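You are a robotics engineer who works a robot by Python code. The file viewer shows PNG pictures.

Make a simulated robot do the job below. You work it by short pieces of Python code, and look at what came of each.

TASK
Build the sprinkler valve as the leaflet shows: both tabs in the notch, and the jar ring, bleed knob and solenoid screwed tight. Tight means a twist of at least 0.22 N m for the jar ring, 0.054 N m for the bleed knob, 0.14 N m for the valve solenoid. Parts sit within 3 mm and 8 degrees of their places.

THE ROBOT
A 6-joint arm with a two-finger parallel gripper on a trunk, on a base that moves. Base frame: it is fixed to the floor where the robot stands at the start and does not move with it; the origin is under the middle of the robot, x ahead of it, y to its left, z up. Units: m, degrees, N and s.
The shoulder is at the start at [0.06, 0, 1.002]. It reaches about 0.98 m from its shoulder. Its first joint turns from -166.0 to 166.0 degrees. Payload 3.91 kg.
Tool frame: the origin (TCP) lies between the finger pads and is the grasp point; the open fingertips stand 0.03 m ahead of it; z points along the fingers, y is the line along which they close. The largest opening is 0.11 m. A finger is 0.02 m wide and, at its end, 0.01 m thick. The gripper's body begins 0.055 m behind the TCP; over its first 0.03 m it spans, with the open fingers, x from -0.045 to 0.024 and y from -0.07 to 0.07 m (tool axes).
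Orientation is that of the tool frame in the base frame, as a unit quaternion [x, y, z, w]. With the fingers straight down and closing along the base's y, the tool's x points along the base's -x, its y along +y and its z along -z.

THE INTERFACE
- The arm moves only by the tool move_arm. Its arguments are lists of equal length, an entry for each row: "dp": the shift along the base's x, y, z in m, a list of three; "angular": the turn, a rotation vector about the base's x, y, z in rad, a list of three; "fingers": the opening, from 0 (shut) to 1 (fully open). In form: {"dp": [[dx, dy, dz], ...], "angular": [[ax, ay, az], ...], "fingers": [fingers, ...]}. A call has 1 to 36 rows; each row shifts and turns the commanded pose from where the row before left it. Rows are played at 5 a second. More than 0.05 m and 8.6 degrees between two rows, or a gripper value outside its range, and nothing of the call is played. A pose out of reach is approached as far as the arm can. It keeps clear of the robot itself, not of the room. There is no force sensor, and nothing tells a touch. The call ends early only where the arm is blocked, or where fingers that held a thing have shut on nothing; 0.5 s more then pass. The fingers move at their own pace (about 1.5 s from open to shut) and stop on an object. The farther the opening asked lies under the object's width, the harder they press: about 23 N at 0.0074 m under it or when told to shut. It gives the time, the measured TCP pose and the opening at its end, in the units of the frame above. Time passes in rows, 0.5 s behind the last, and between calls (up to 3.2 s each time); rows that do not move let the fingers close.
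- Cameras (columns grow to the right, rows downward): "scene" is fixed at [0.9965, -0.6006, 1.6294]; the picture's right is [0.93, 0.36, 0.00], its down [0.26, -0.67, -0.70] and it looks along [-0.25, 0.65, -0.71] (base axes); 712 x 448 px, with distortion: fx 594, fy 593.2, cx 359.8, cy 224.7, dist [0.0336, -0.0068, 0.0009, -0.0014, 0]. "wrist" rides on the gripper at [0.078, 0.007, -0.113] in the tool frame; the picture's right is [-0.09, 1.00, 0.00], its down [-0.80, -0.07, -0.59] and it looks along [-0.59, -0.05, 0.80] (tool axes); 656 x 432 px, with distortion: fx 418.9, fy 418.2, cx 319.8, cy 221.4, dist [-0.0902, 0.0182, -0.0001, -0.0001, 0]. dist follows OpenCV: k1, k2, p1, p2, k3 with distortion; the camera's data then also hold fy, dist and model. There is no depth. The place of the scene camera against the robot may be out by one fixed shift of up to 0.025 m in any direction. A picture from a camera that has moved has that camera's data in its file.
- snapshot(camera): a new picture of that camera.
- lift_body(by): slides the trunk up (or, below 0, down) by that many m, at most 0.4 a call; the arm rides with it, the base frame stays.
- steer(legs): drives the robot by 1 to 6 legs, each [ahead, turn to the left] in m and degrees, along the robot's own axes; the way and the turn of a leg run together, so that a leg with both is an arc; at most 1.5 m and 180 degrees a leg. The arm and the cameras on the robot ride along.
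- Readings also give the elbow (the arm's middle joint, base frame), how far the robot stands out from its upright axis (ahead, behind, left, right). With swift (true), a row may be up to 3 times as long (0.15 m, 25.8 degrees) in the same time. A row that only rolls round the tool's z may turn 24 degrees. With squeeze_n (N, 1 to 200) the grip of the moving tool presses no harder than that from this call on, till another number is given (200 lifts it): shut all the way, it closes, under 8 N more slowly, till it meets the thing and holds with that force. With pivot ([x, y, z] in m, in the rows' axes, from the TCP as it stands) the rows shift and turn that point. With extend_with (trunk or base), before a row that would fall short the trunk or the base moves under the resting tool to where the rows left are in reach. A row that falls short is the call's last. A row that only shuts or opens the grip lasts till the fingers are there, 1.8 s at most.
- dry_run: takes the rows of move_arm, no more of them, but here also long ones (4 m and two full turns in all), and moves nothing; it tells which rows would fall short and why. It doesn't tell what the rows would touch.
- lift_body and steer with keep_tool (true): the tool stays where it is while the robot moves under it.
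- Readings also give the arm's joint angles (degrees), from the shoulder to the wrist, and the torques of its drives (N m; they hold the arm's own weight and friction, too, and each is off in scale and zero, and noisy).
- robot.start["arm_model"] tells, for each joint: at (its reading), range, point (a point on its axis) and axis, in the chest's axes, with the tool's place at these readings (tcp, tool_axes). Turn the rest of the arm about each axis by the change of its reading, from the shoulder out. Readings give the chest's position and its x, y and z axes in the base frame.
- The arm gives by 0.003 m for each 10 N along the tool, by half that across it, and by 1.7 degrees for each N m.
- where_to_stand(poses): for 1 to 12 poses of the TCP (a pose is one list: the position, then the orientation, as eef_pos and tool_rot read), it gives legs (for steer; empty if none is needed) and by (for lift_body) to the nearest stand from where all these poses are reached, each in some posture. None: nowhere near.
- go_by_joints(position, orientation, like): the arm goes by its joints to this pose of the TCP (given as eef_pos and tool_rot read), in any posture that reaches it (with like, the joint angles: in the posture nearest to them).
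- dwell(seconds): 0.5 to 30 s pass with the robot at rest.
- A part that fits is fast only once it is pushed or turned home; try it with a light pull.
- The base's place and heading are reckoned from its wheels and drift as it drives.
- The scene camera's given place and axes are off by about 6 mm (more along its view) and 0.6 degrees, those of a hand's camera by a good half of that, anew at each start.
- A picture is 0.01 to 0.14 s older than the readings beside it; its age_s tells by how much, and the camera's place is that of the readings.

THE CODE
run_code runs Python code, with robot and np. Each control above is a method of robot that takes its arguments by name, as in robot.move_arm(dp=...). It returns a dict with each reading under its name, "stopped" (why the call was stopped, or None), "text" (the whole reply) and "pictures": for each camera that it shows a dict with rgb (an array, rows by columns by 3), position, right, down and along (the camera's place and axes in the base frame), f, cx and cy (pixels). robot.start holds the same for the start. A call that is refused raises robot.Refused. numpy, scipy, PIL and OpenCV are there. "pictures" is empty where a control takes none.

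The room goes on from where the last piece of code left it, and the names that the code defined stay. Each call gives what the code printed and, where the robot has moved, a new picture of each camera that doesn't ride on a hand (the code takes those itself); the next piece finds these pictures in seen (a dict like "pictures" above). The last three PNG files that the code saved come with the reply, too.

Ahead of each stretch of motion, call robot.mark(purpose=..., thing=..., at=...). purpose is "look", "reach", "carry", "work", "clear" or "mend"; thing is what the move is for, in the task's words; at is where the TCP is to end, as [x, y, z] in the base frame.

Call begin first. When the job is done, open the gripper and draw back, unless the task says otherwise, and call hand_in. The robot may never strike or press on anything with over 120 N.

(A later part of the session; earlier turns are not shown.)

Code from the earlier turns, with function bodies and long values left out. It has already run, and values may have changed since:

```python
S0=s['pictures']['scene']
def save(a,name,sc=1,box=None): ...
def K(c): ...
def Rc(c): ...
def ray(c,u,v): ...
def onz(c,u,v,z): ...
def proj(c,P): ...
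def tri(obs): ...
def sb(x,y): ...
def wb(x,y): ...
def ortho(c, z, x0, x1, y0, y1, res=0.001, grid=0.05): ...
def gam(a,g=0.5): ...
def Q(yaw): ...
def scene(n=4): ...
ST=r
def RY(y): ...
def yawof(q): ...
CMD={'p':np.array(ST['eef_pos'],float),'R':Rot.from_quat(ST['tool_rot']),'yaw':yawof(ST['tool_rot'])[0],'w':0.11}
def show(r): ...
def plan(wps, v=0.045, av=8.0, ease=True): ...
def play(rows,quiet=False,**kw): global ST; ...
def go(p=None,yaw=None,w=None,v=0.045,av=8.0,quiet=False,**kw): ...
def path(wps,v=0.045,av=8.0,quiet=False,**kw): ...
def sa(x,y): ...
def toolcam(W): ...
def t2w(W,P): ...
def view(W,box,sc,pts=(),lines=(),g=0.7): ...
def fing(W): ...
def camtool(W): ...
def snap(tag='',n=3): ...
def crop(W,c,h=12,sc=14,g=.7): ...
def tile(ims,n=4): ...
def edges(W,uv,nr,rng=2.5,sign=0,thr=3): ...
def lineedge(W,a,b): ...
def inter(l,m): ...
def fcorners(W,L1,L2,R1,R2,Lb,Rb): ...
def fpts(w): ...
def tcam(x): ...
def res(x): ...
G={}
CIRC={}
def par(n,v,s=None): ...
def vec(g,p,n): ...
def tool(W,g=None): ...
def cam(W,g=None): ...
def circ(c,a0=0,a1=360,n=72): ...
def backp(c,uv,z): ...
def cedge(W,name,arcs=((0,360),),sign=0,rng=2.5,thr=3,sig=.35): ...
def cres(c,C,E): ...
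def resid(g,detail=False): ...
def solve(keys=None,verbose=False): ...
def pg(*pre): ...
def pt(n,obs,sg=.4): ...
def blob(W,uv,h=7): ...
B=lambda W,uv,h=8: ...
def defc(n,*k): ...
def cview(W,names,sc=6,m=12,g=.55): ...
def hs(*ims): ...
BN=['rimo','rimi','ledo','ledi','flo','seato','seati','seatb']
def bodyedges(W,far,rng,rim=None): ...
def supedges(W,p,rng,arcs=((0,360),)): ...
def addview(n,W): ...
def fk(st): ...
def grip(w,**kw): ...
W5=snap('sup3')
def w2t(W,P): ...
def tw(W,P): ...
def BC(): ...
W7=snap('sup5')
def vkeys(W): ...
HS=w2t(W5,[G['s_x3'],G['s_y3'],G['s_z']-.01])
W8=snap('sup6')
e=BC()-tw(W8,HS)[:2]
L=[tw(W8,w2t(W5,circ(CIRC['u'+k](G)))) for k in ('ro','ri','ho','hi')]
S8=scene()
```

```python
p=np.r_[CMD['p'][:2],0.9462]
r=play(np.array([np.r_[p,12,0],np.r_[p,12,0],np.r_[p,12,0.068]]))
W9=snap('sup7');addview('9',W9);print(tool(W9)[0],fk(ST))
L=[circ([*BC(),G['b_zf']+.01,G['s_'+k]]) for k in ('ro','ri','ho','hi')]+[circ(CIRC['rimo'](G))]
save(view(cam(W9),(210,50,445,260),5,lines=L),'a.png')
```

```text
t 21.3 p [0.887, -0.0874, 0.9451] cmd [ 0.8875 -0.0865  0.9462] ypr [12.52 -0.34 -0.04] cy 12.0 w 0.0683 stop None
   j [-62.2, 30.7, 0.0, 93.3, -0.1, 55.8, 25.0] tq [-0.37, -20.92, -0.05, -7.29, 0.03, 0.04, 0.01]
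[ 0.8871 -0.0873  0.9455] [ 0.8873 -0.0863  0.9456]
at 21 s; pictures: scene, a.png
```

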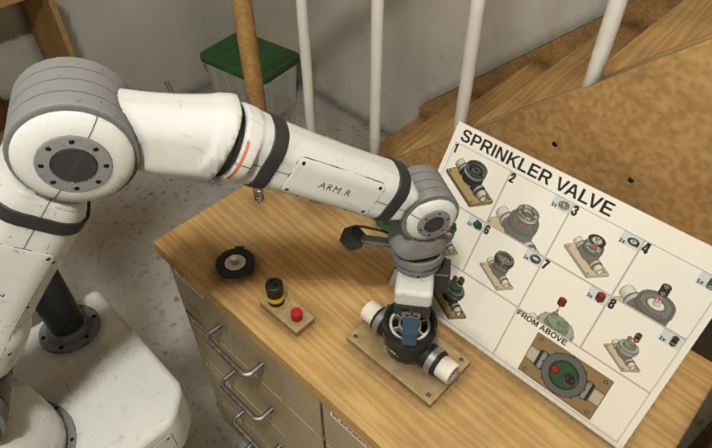

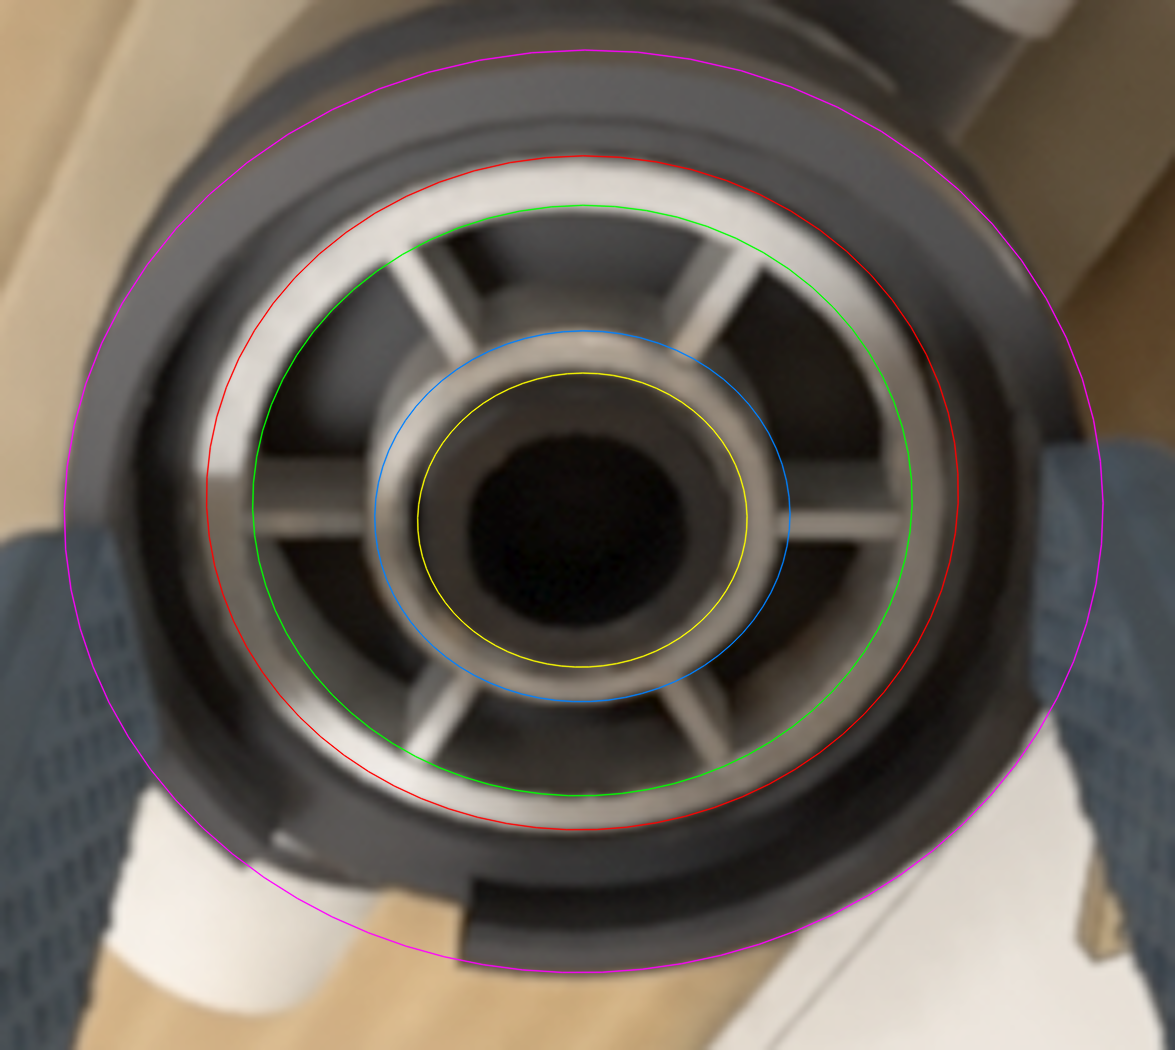

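```python
for rng in (3,1.5):
    cedge(W9,'rimo',[(255,272),(108,120),(-3,65),(-62,-40)],1,rng);cedge(W9,'rimi',[(165,265),(0,55)],1,rng,2);cedge(W9,'seati',[(0,360)],1,rng,2);cedge(W9,'ledo',[(0,50)],-1,rng,2)
    solve(vkeys(W9))
print(tool(W9)[0])
def vp(box,sc,x,y): return (box[0]+(x+.5)/sc-.5,box[1]+(y+.5)/sc-.5)
def pol(P,c=None):
    d=np.array(P)[:2]-(BC() if c is None else np.array(c)[:2]);return round(float(np.degrees(np.arctan2(d[1],d[0]))),1),round(float(np.hypot(*d)),4)
NP=[onz(cam(W9),*vp((210,50),5,*u),G['b_zr']) for u in [(457,965),(465,925),(243,866)]]
print([pol(p) for p in NP],np.linalg.norm(NP[0]-NP[2]),pol(vec(G,'pB',3),vec(G,'pA',3)))
cS=cam(S0)
d=onz(cS,*vp((205,235),9,272,247),0.838);t=onz(cS,*vp((205,235),9,311,103),0.836);print(d,pol(t,d))
robot.mark(purpose='reach',thing='diaphragm',at=[d[0],d[1],0.875])
r=path([([0.885,-0.086,0.975],12,0.06),([0.66,-0.045,0.975],32,0.04),([d[0],d[1],0.925],40,0.035)],v=[0.025,.045,.04])
W10=snap('dia1');addview('10',W10);print(tool(W10)[0],fk(ST));save(gam(W10,.8),'a.png',2)
S10=scene();save(gam(S10,.6),'b.png',8,(365,285,455,375))
```

```text
[ 0.887  -0.0868  0.9453]
[(-7.6, 0.0398), (-8.1, 0.0353), (-38.1, 0.0393)] 0.020820402286753914 (-23.1, 0.1458)
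[ 0.5504 -0.0218  0.838 ] (108.0, 0.0399)
t 24.2 p [0.5497, -0.0234, 0.9264] cmd [ 0.5504 -0.0218  0.925 ] ypr [40.39 -0.07 -0.15] cy 40.0 w 0.034 stop None
   j [-99.4, 15.4, 0.0, 121.8, -0.2, 42.9, 34.4] tq [0.31, -15.07, 0.11, -6.48, 0.15, -0.07, -0.03]
[ 0.5503 -0.024   0.9266] [ 0.5504 -0.0237  0.9263]
at 24 s; pictures: scene, a.png, b.png
```

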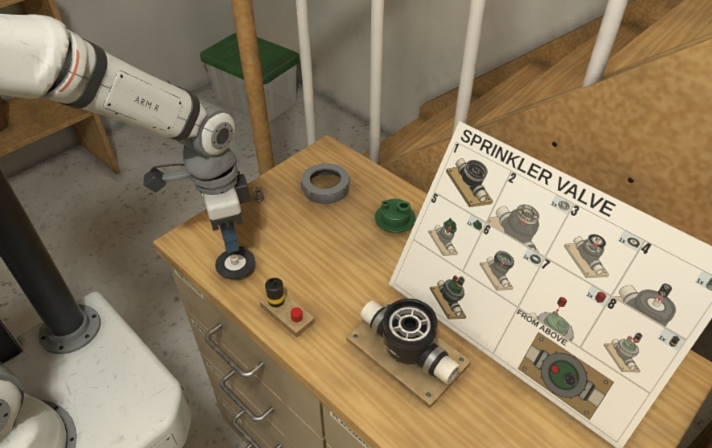

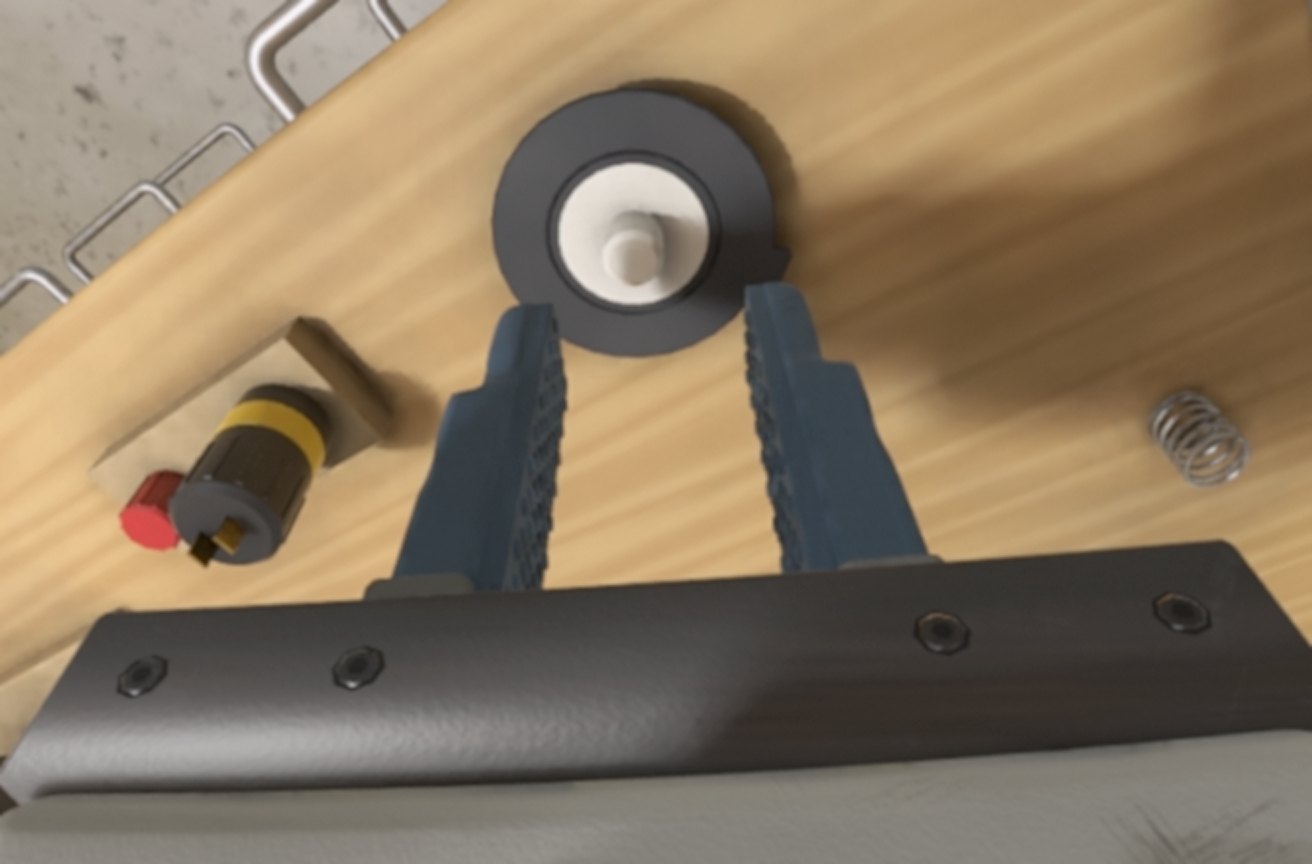

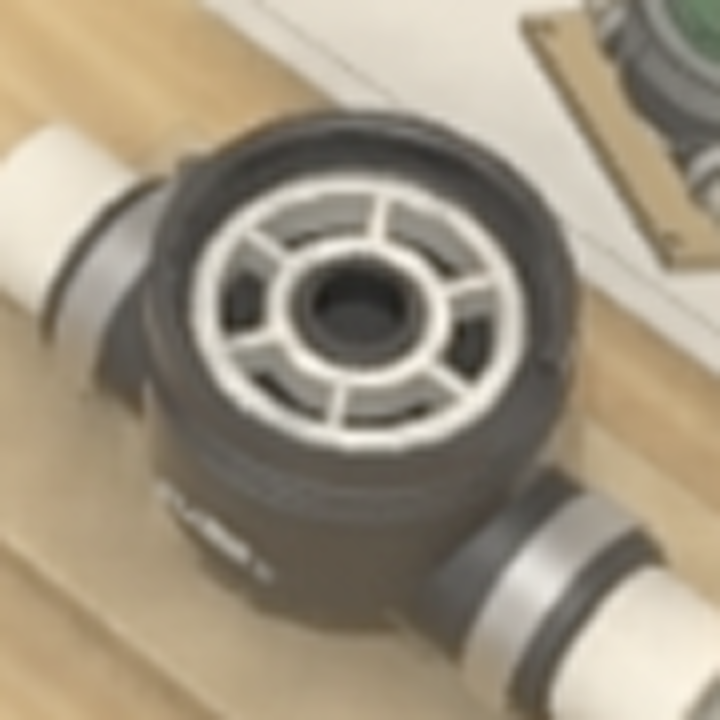

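```python
c10=cam(W10)
d,e=tri([(cS,*vp((205,235),9,272,247)),(c10,*wb(633,235))]);print(d,e)
pn,e=tri([(cS,*vp((205,235),9,262,208)),(c10,*wb(630,257))]);print(pn,e)
for n,v in dict(d_x=d[0],d_y=d[1],d_z=d[2]-.003,d_r=.0345,d_zw=d[2],d_rw=.018,d_zp=pn[2],d_rp=.006).items(): par(n,v,.02)
defc('do','d_x','d_y','d_z','d_r');defc('dw','d_x','d_y','d_zw','d_rw');defc('dp','d_x','d_y','d_zp','d_rp')
def keys(*p): return [k for k in G if k.startswith(p)]
for rng in (3,1.5):
    cedge(W10,'do',[(135,340),(10,75)],0,rng);cedge(W10,'dw',[(160,440)],-1,rng);cedge(S0,'do',[(-10,85),(130,210)],0,rng);cedge(S0,'dw',[(150,440)],-1,rng);cedge(W10,'dp',[(100,260)],0,rng)
    solve(keys('d_')+vkeys(W10))
pg('d_','v10')
DN=['do','dw','dp']
save(hs(cview(W10,DN,5,15,.8),cview(S0,DN,12,6,.8)),'a.png');save(W10,'b.png',14,(285,95,350,155))
```

```text
[ 0.5538 -0.0266  0.8441] [np.float64(0.0004), np.float64(0.0004)]
[ 0.5542 -0.0271  0.8565] [np.float64(0.0002), np.float64(0.0002)]
v10_0=-0.1(0.5) v10_1=0.4(0.4) v10_2=0.4(0.5) v10_3=0.0(1.4) v10_4=-0.1(1.4) v10_5=0.0(1.4) d_x=554.0(0.4) d_y=-26.4(0.4) d_z=844.0(0.7) d_r=34.2(0.1) d_zw=844.6(0.6) d_rw=18.1(0.1) d_zp=854.3(0.8) d_rp=5.9(0.2)
at 24 s; pictures: a.png, b.png
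```

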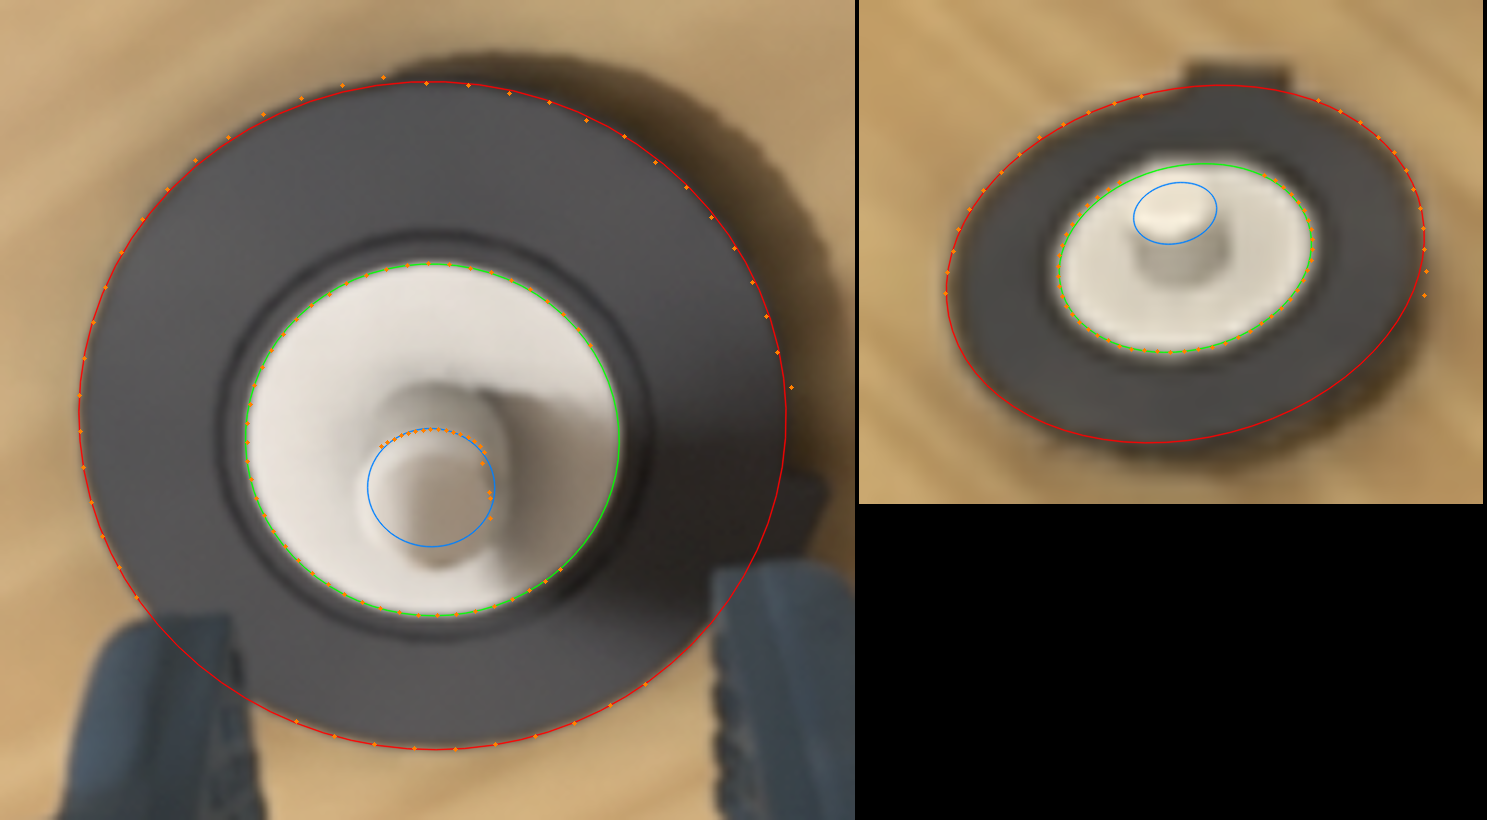

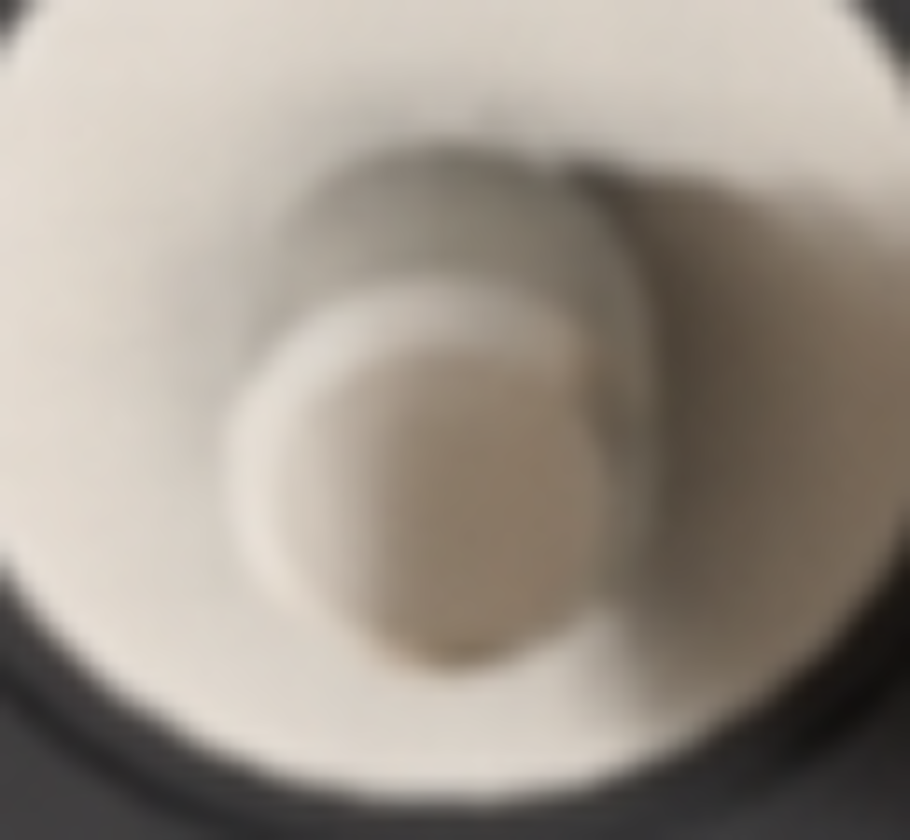

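```python
def aim(W,P): return CMD['p']+np.array(P)-tool(W)[0]
robot.mark(purpose='reach',thing='diaphragm, by its pin',at=[0.554,-0.0264,0.8787])
r=go(aim(W10,[G['d_x'],G['d_y'],0.8790]),40,0.028,v=0.015)
W11=snap('dia2');addview('11',W11);print(tool(W11)[0],fk(ST))
save(cview(W11,DN,5,35,.6),'a.png')
```

```text
t 25.8 p [0.554, -0.0257, 0.8785] cmd [ 0.5542 -0.0246  0.877 ] ypr [40.39  0.04 -0.11] cy 40.0 w 0.0271 stop None
   j [-98.8, 20.7, 0.0, 123.8, -0.1, 35.6, 33.9] tq [0.0, -15.42, 0.01, -5.47, 0.05, -0.08, -0.05]
[ 0.5537 -0.025   0.8789] [ 0.5546 -0.0243  0.8781]
at 26 s; pictures: scene, a.png
```

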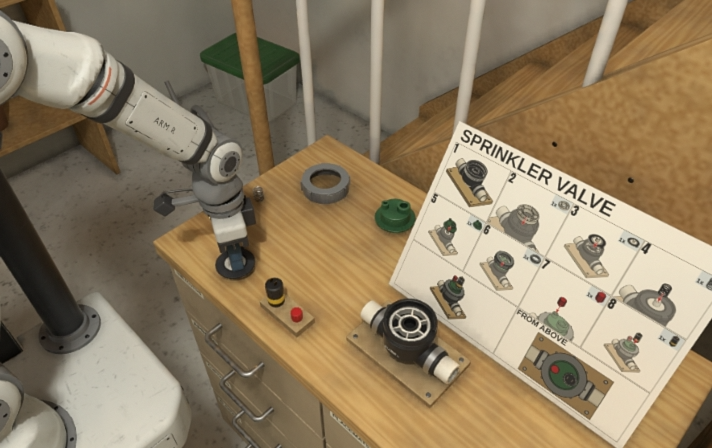

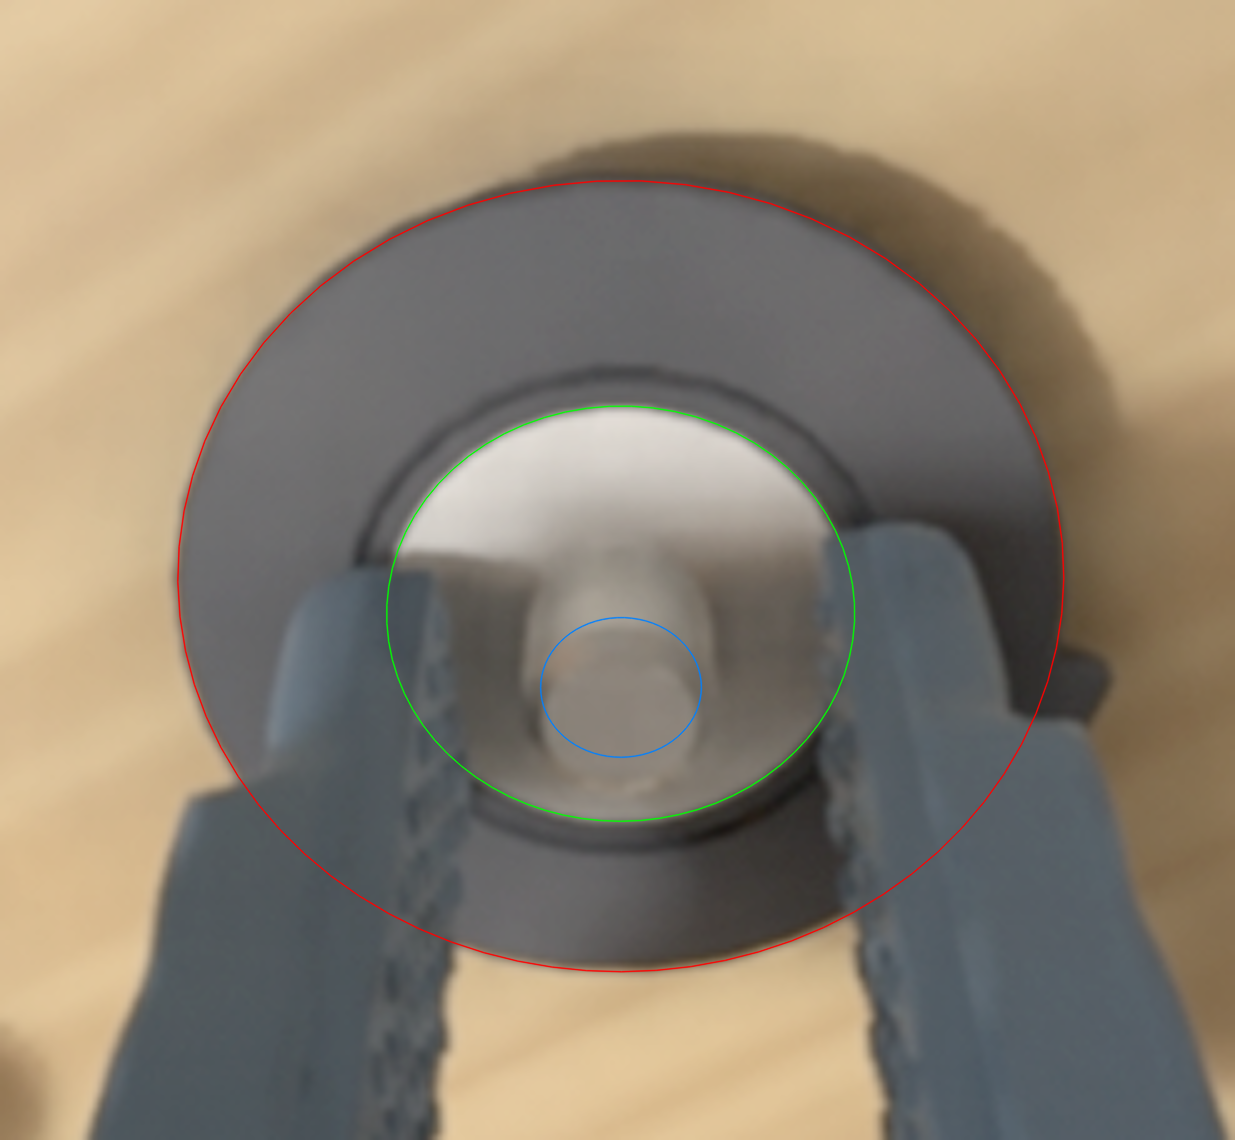

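```python
p=CMD['p']+[0.0004,-0.0012,-0.0004]
r=play(np.array([np.r_[p,40,0.022],np.r_[p,40,0]]),squeeze_n=15)
W12=snap('dia3');addview('12',W12);print(tool(W12)[0],fk(ST))
for n,v in dict(e_x=G['d_x'],e_y=G['d_y']).items(): par(n,v,.02)
defc('eo','e_x','e_y','d_z','d_r');defc('ew','e_x','e_y','d_zw','d_rw')
cedge(W11,'do',[(135,335),(15,65)],0,2);cedge(W11,'dw',[(160,280),(5,75)],-1,2)
cedge(W12,'eo',[(135,335)],0,2.5);cedge(W12,'ew',[(160,280),(25,55)],-1,2.5)
solve(keys('d_','e_')+vkeys(W10)+vkeys(W11)+vkeys(W12));pg('d_','e_')
HD=w2t(W12,[G['e_x'],G['e_y'],G['d_z']]);print(HD)
save(view(cam(W12),(210,60,450,270),5,lines=[circ(CIRC[k](G)) for k in ('eo','ew')],g=.55),'a.png')
save(ortho(cS,G['d_z'],G['d_x']-.05,G['d_x']+.05,G['d_y']-.05,G['d_y']+.05,.0001,0),'b.png')
```

```text
t 26.9 p [0.5548, -0.0256, 0.8757] cmd [ 0.5546 -0.0258  0.8766] ypr [40.39  0.08 -0.22] cy 40.0 w 0.0132 stop None
   j [-98.7, 20.8, 0.0, 124.1, -0.1, 35.3, 33.7] tq [-0.39, -15.55, -0.13, -5.95, 0.11, -0.07, -0.01]
[ 0.5541 -0.0259  0.8766] [ 0.5548 -0.0261  0.8761]
d_x=554.0(0.3) d_y=-26.4(0.3) d_z=843.8(0.5) d_r=34.3(0.1) d_zw=844.7(0.5) d_rw=18.0(0.1) d_zp=854.3(0.7) d_rp=5.9(0.2) e_x=554.1(0.6) e_y=-26.3(0.6)
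[ 0.0003 -0.0001  0.0331]
at 27 s; pictures: scene, a.png, b.png
```

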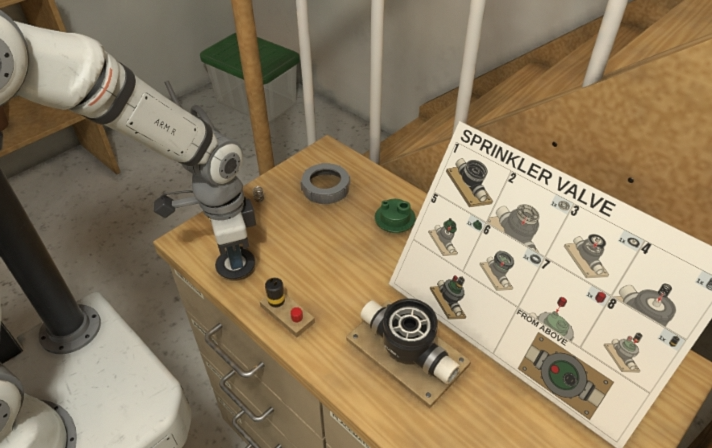

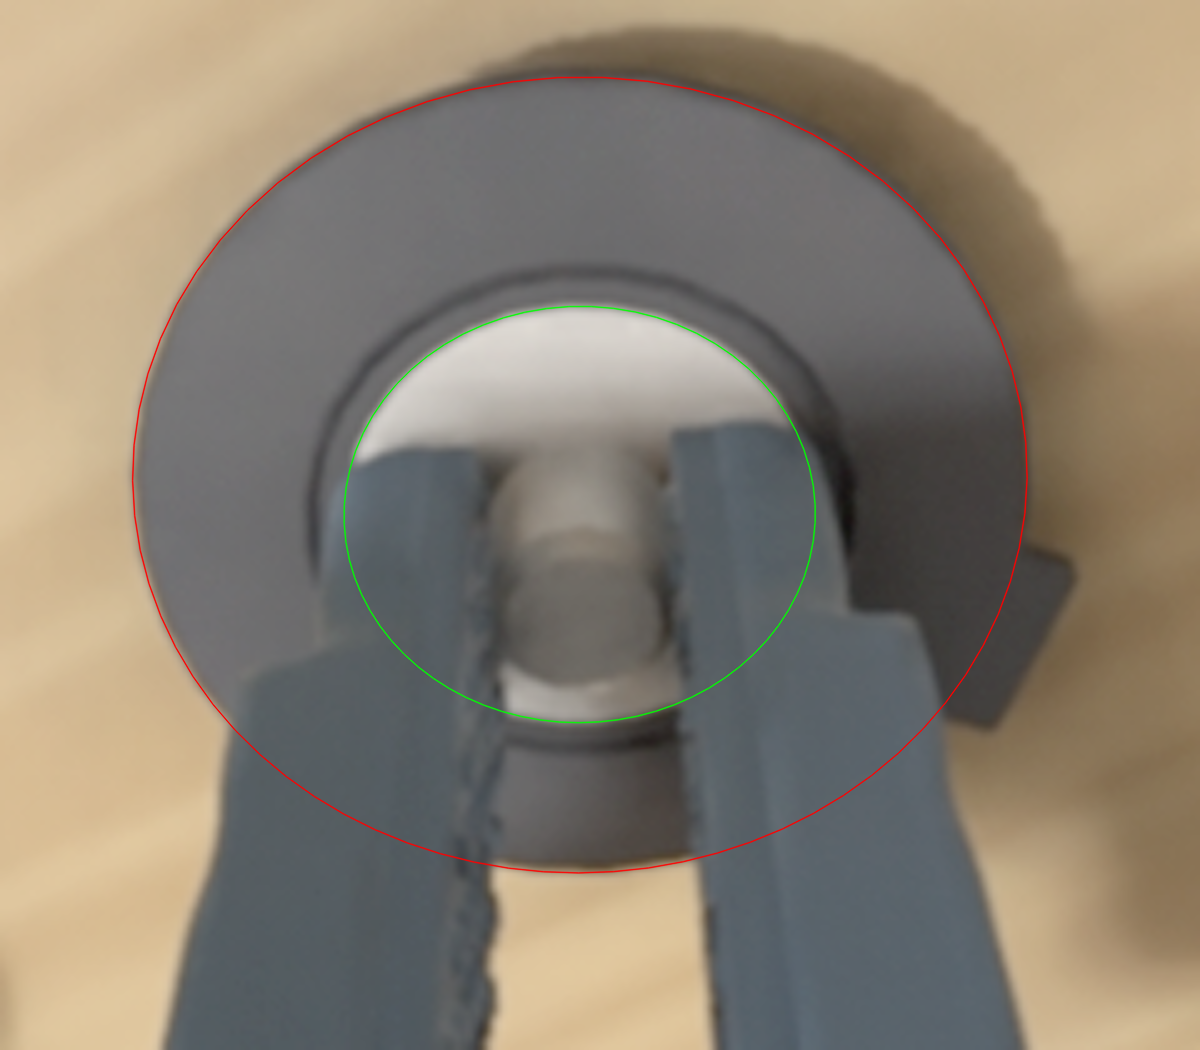

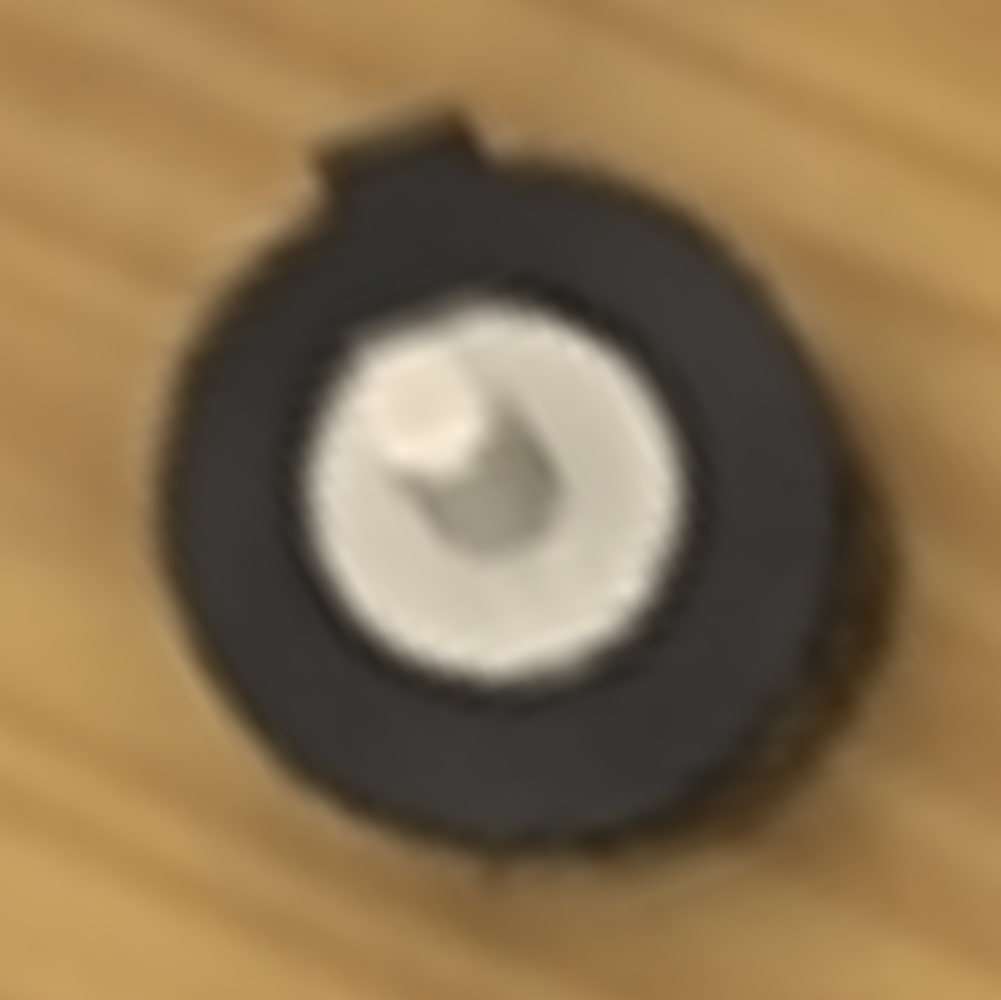

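```python
TP=[onz(cam(W12),*vp((210,60),5,*u),G['d_z']) for u in [(1078,575),(994,733)]];ec=[G['e_x'],G['e_y']]
ta=pol((TP[0]+TP[1])/2,ec)[0];print([pol(p,ec) for p in TP],ta,np.linalg.norm(TP[0]-TP[1]))
TPt=w2t(W12,TP)
yw=40.39+(-23.0-ta)-0.5;print(yw)
robot.mark(purpose='carry',thing='diaphragm into the valve body, tab in the notch',at=[*BC(),0.942])
r=path([([0.556,-0.026,0.91],38,None),([0.61,-0.035,0.975],10,None),([0.85,-0.081,0.988],-76,None),([*BC(),0.975],yw,None)],v=0.025,av=8.4)
W13=snap('dia4');addview('13',W13);print(tool(W13)[0],fk(ST))
def held(W,Wg,names): return [tw(W,w2t(Wg,circ(CIRC[k](G)))) for k in names]
save(view(cam(W13),(200,20,460,270),5,lines=held(W13,W12,['eo','ew'])+[circ(CIRC[k](G)) for k in ('rimo','rimi')],pts=[tw(W13,TPt)],g=.55),'a.png');save(W13,'b.png',2)
```

```text
[(118.6, 0.0394), (95.6, 0.0396)] 107.1 0.01577997479104831
-90.21
t 31.2 p [0.8857, -0.0878, 0.974] cmd [ 0.8869 -0.0872  0.975 ] ypr [-89.84  -0.     0.16] cy -90.21 w 0.0132 stop None
   j [-62.1, 28.6, 0.0, 91.8, -0.2, 59.4, 127.3] tq [-0.82, -20.62, -0.14, -7.87, 0.0, -0.06, 0.01]
[ 0.886  -0.0877  0.9744] [ 0.8868 -0.0883  0.975 ]
at 31 s; pictures: scene, a.png, b.png
```

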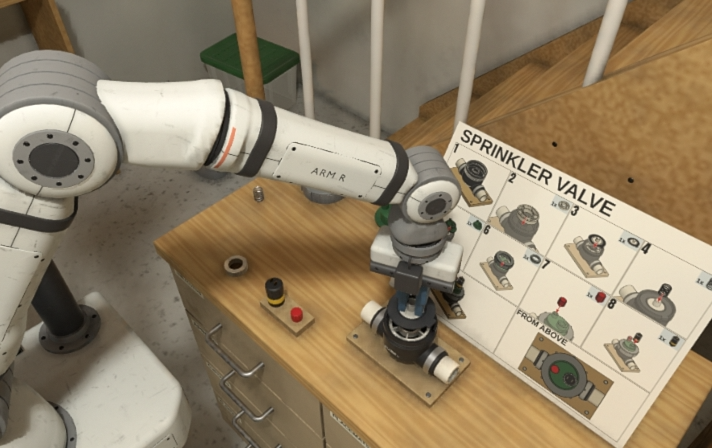

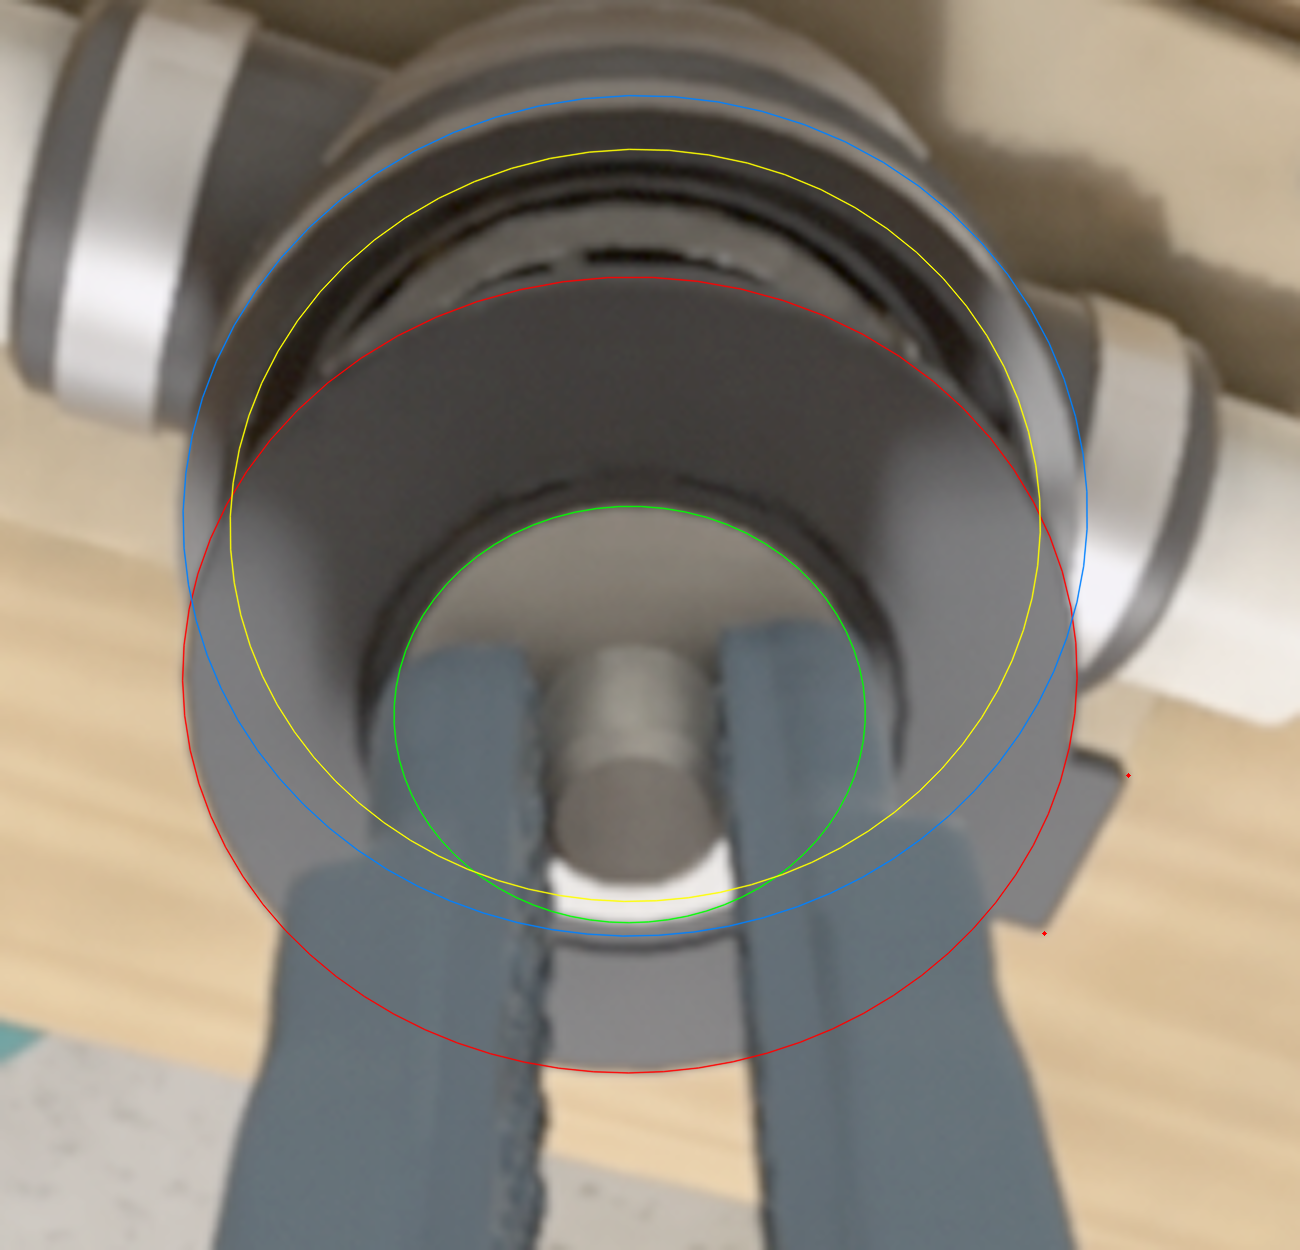

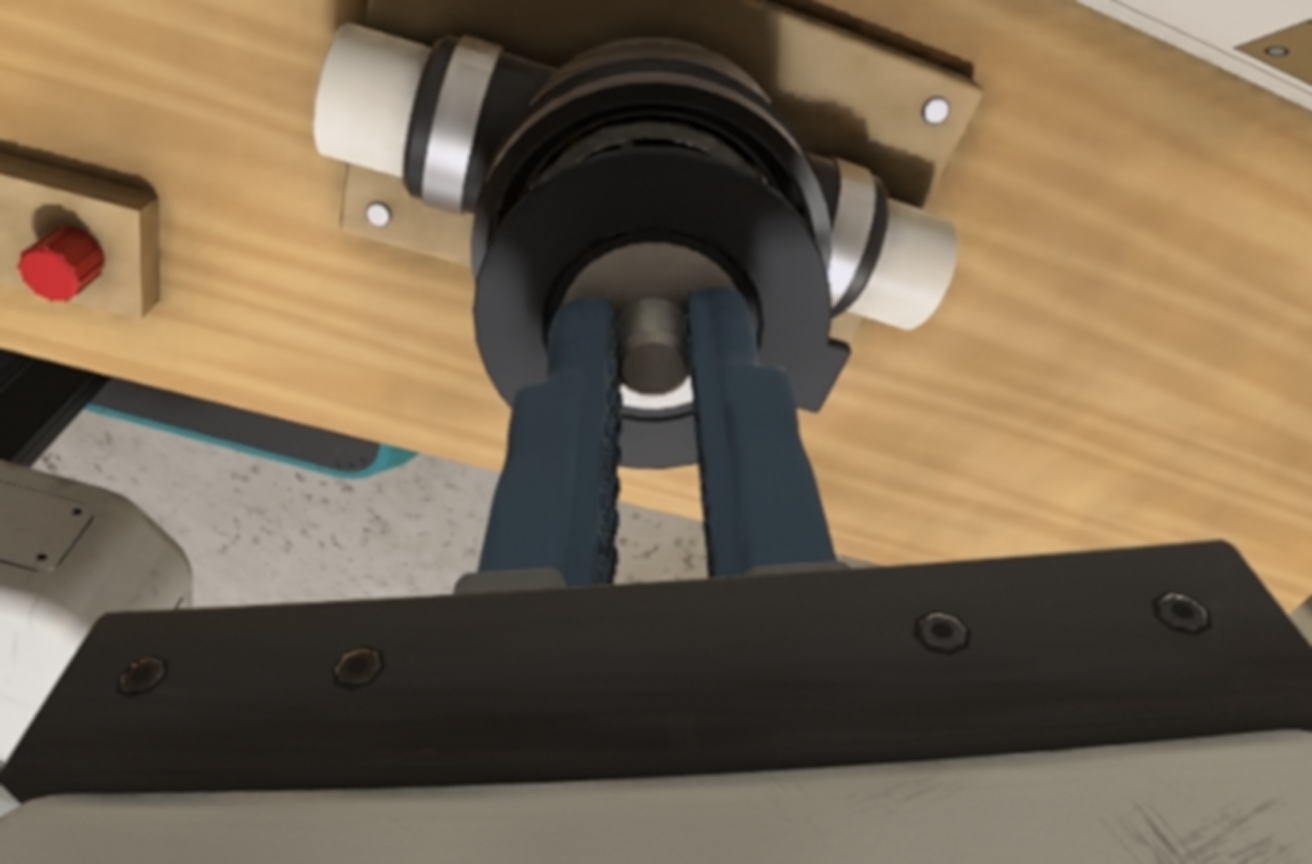

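```python
pe=vec(G,'pB',3)+vec(G,'pC',3)-vec(G,'pA',3)
for i in range(3): par('pE%d'%i,pe[i],.0007)
pt('pE',[B(W13,wb(935,110),10),(S0,sa(1163,747))]);pt('pA',[B(W13,wb(378,214),10)])
solve(vkeys(W13))
for rng in (2.5,1.5):
    cedge(W13,'rimo',[(55,130),(178,192),(-8,8)],1,rng);cedge(W13,'rimi',[(10,30),(80,110)],1,rng,1.5)
    solve()
pg('he','f','b_','v13','pE')
HD=w2t(W12,[G['e_x'],G['e_y'],G['d_z']]);print(HD);e=BC()-tw(W13,HD)[:2];print(tool(W13)[0],e,tw(W13,HD))
print((vec(G,'pB',3)+vec(G,'pC',3)+vec(G,'pA',3)+vec(G,'pE',3))/4)
save(cview(W13,['rimo','rimi','ledi'],5,25,.45),'a.png')
```

```text
he0=-0.0(0.4) he1=-1.9(0.3) he2=4.0(0.9) he3=1.8(1.4) he4=-3.6(1.5) he5=2.1(1.2) fw=9.4(0.1) fgap=0.2(0.3) fz=29.4(0.9) b_x=886.7(0.3) b_y=-87.4(0.2) b_zr=913.6(0.9) b_ro=39.4(0.1) b_ri=35.5(0.1) b_zl=905.6(0.9) b_rl=30.4(0.1) b_zf=895.5(0.9) b_zs=906.4(0.9) b_rso=12.0(0.1) b_rsi=8.8(0.0) v13_0=0.2(0.3) v13_1=0.1(0.4) v13_2=-0.1(0.4) v13_3=-1.2(1.3) v13_4=-0.2(1.3) v13_5=0.6(1.3) pE0=969.3(0.4) pE1=-78.7(0.4) pE2=840.5(0.6)
[ 0.0001 -0.0002  0.0338]
[ 0.8862 -0.0876  0.9743] [0.0006 0.0001] [ 0.8861 -0.0875  0.9405]
[ 0.8866 -0.0874  0.841 ]
at 31 s; pictures: a.png
```

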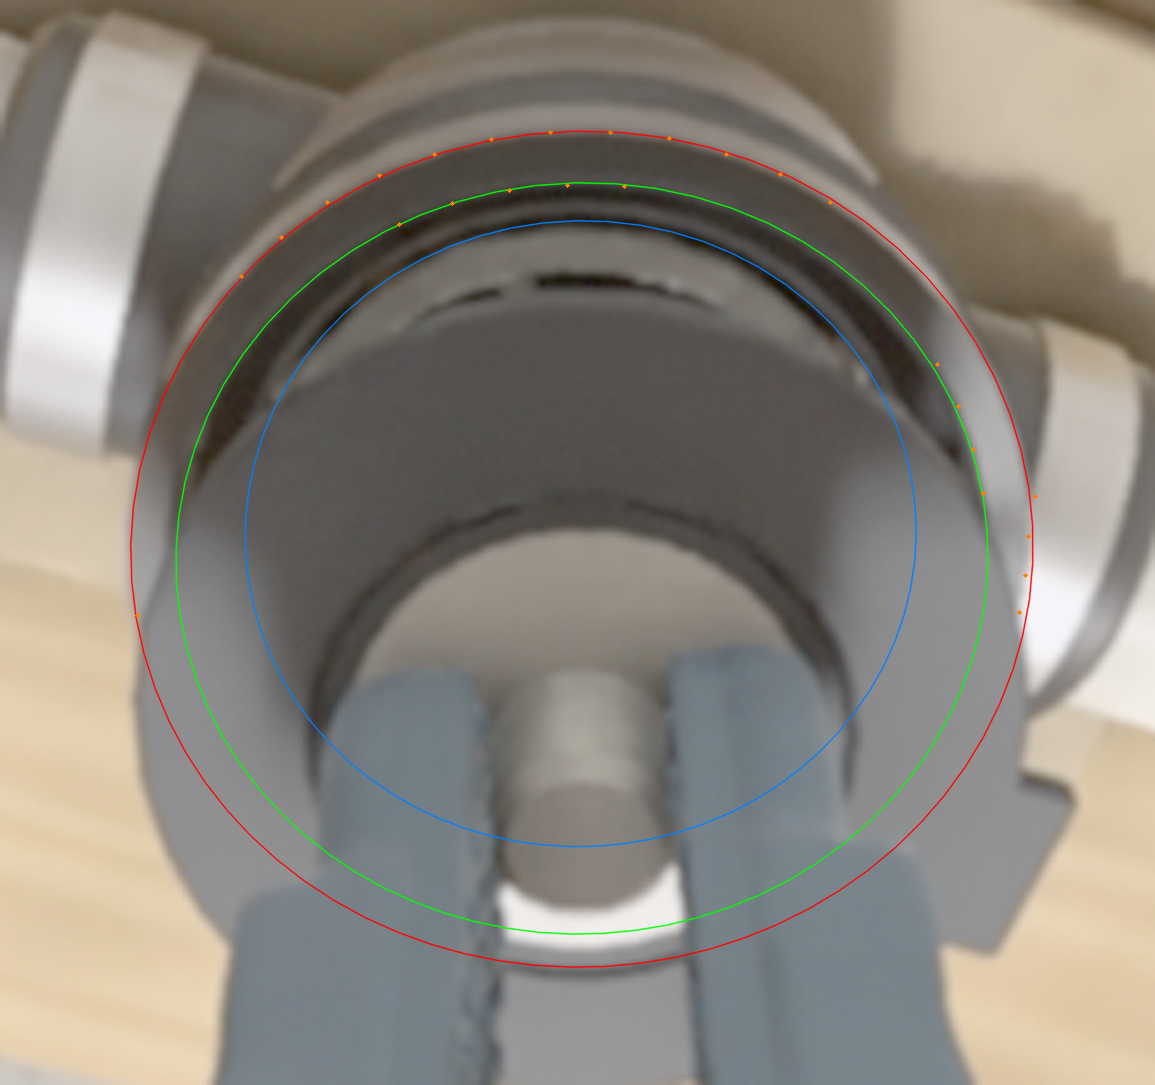

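```python
p=CMD['p'][:2]+[0.0006,0.0003]
r=path([(np.r_[p,0.963],None,None),(np.r_[p,0.9455],None,None)],v=[0.008,0.005])
W14=snap('dia5');addview('14',W14);print(tool(W14)[0],fk(ST))
def screws(W,names,h=11):
    for n in names: pt(n,[B(W,proj(cam(W),vec(G,n,3))[0],h)])
    solve(vkeys(W))
screws(W14,['pE','pA']);print(tool(W14)[0],BC()-tw(W14,HD)[:2],tw(W14,HD))
save(view(cam(W14),(200,30,460,270),5,lines=held(W14,W12,['eo','ew'])+[circ(CIRC[k](G)) for k in ('rimo',)],pts=[tw(W14,TPt)],g=.5),'a.png')
```

```text
t 32.7 p [0.8858, -0.0873, 0.946] cmd [ 0.8875 -0.0869  0.9455] ypr [-89.84  -0.     0.16] cy -90.21 w 0.0132 stop None
   j [-62.1, 30.6, 0.0, 93.5, -0.2, 55.8, 127.3] tq [-0.44, -20.84, -0.16, -7.66, 0.07, -0.31, -0.01]
[ 0.8864 -0.0871  0.9459] [ 0.8871 -0.088   0.9454]
[ 0.8871 -0.0872  0.9454] [-0.0003 -0.0003] [ 0.8871 -0.0871  0.9117]
at 33 s; pictures: scene, a.png
```

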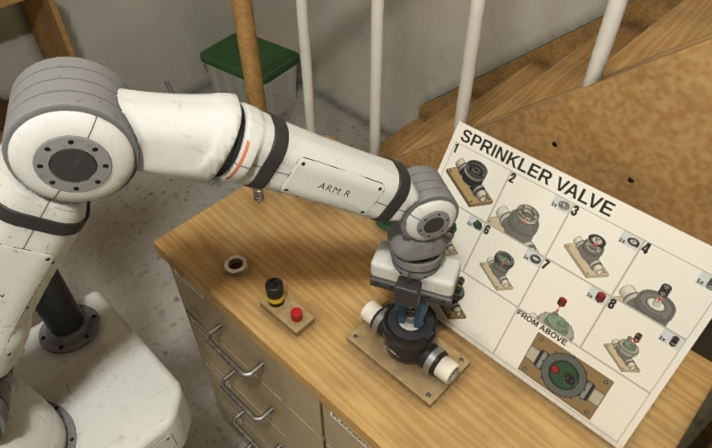

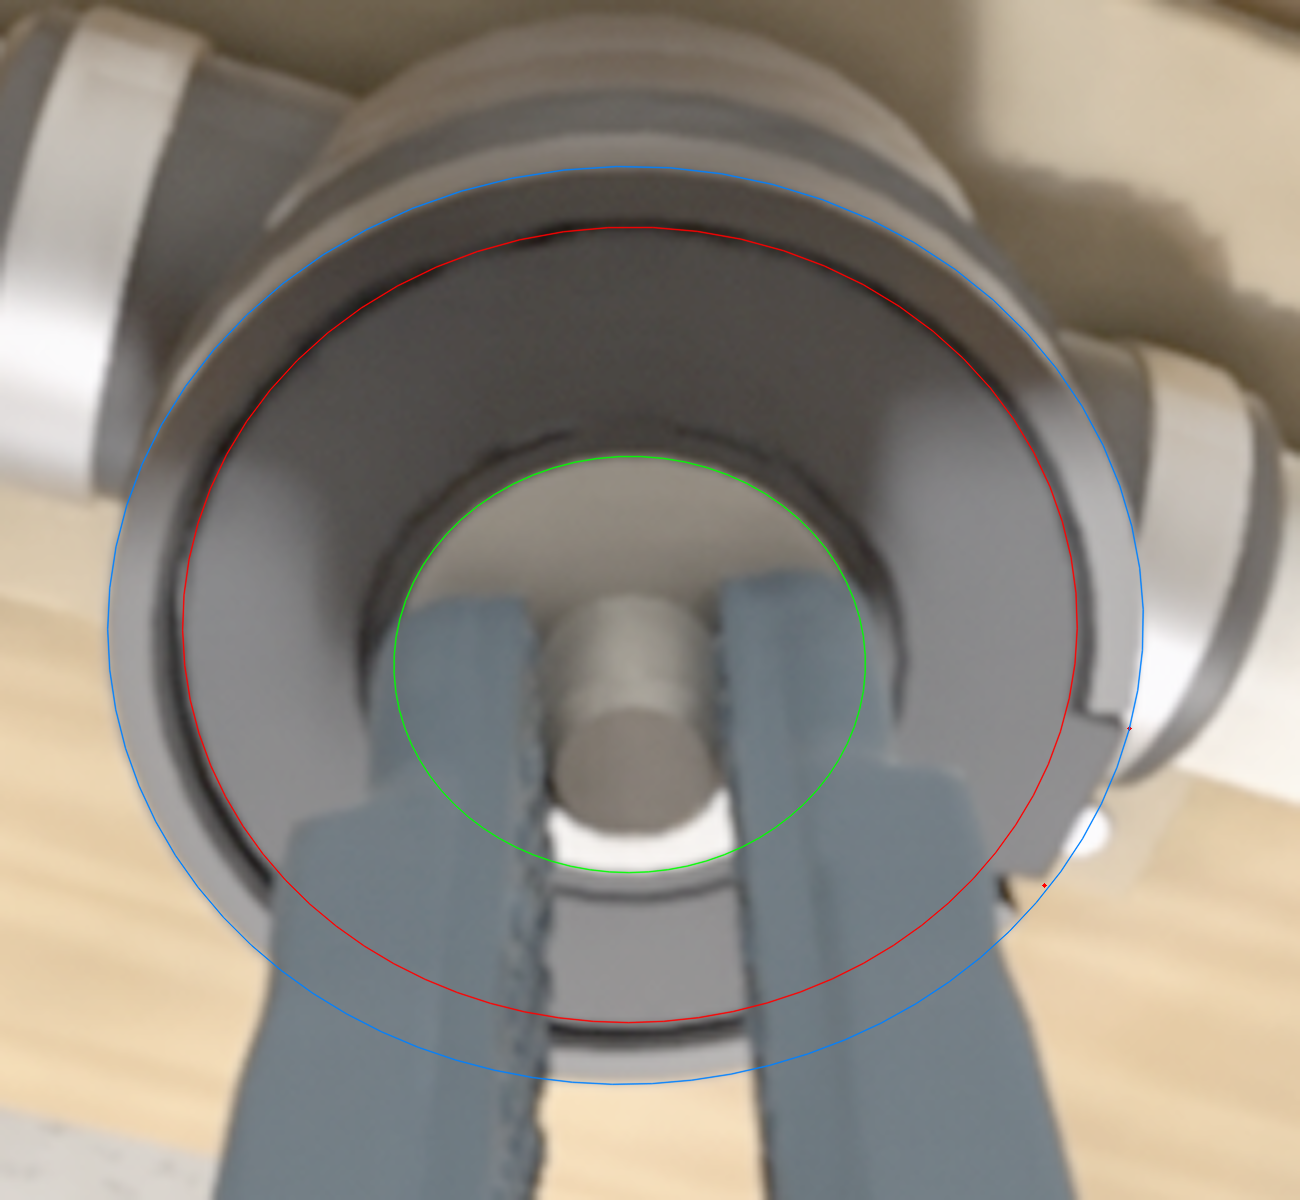

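```python
r=go(CMD['p']+[-0.0002,-0.0001,-0.0058],v=0.004)
W15=snap('dia6');addview('15',W15);screws(W15,['pE','pA']);print(tool(W15)[0],BC()-tw(W15,HD)[:2],tw(W15,HD))
save(view(cam(W15),(200,30,460,270),5,lines=held(W15,W12,['eo','ew'])+[circ(CIRC[k](G)) for k in ('rimo',)],pts=[tw(W15,TPt)],g=.5),'a.png')
```

```text
t 33.3 p [0.887, -0.0876, 0.9428] cmd [ 0.8873 -0.087   0.9397] ypr [-89.84  -0.     0.16] cy -90.21 w 0.0132 stop None
   j [-62.1, 30.9, 0.0, 93.6, -0.1, 55.4, 127.2] tq [-0.77, -16.59, -0.07, -5.75, 0.02, -0.24, 0.03]
[ 0.8873 -0.0873  0.9421] [-0.0005 -0.0002] [ 0.8873 -0.0872  0.9084]
at 33 s; pictures: scene, a.png
```

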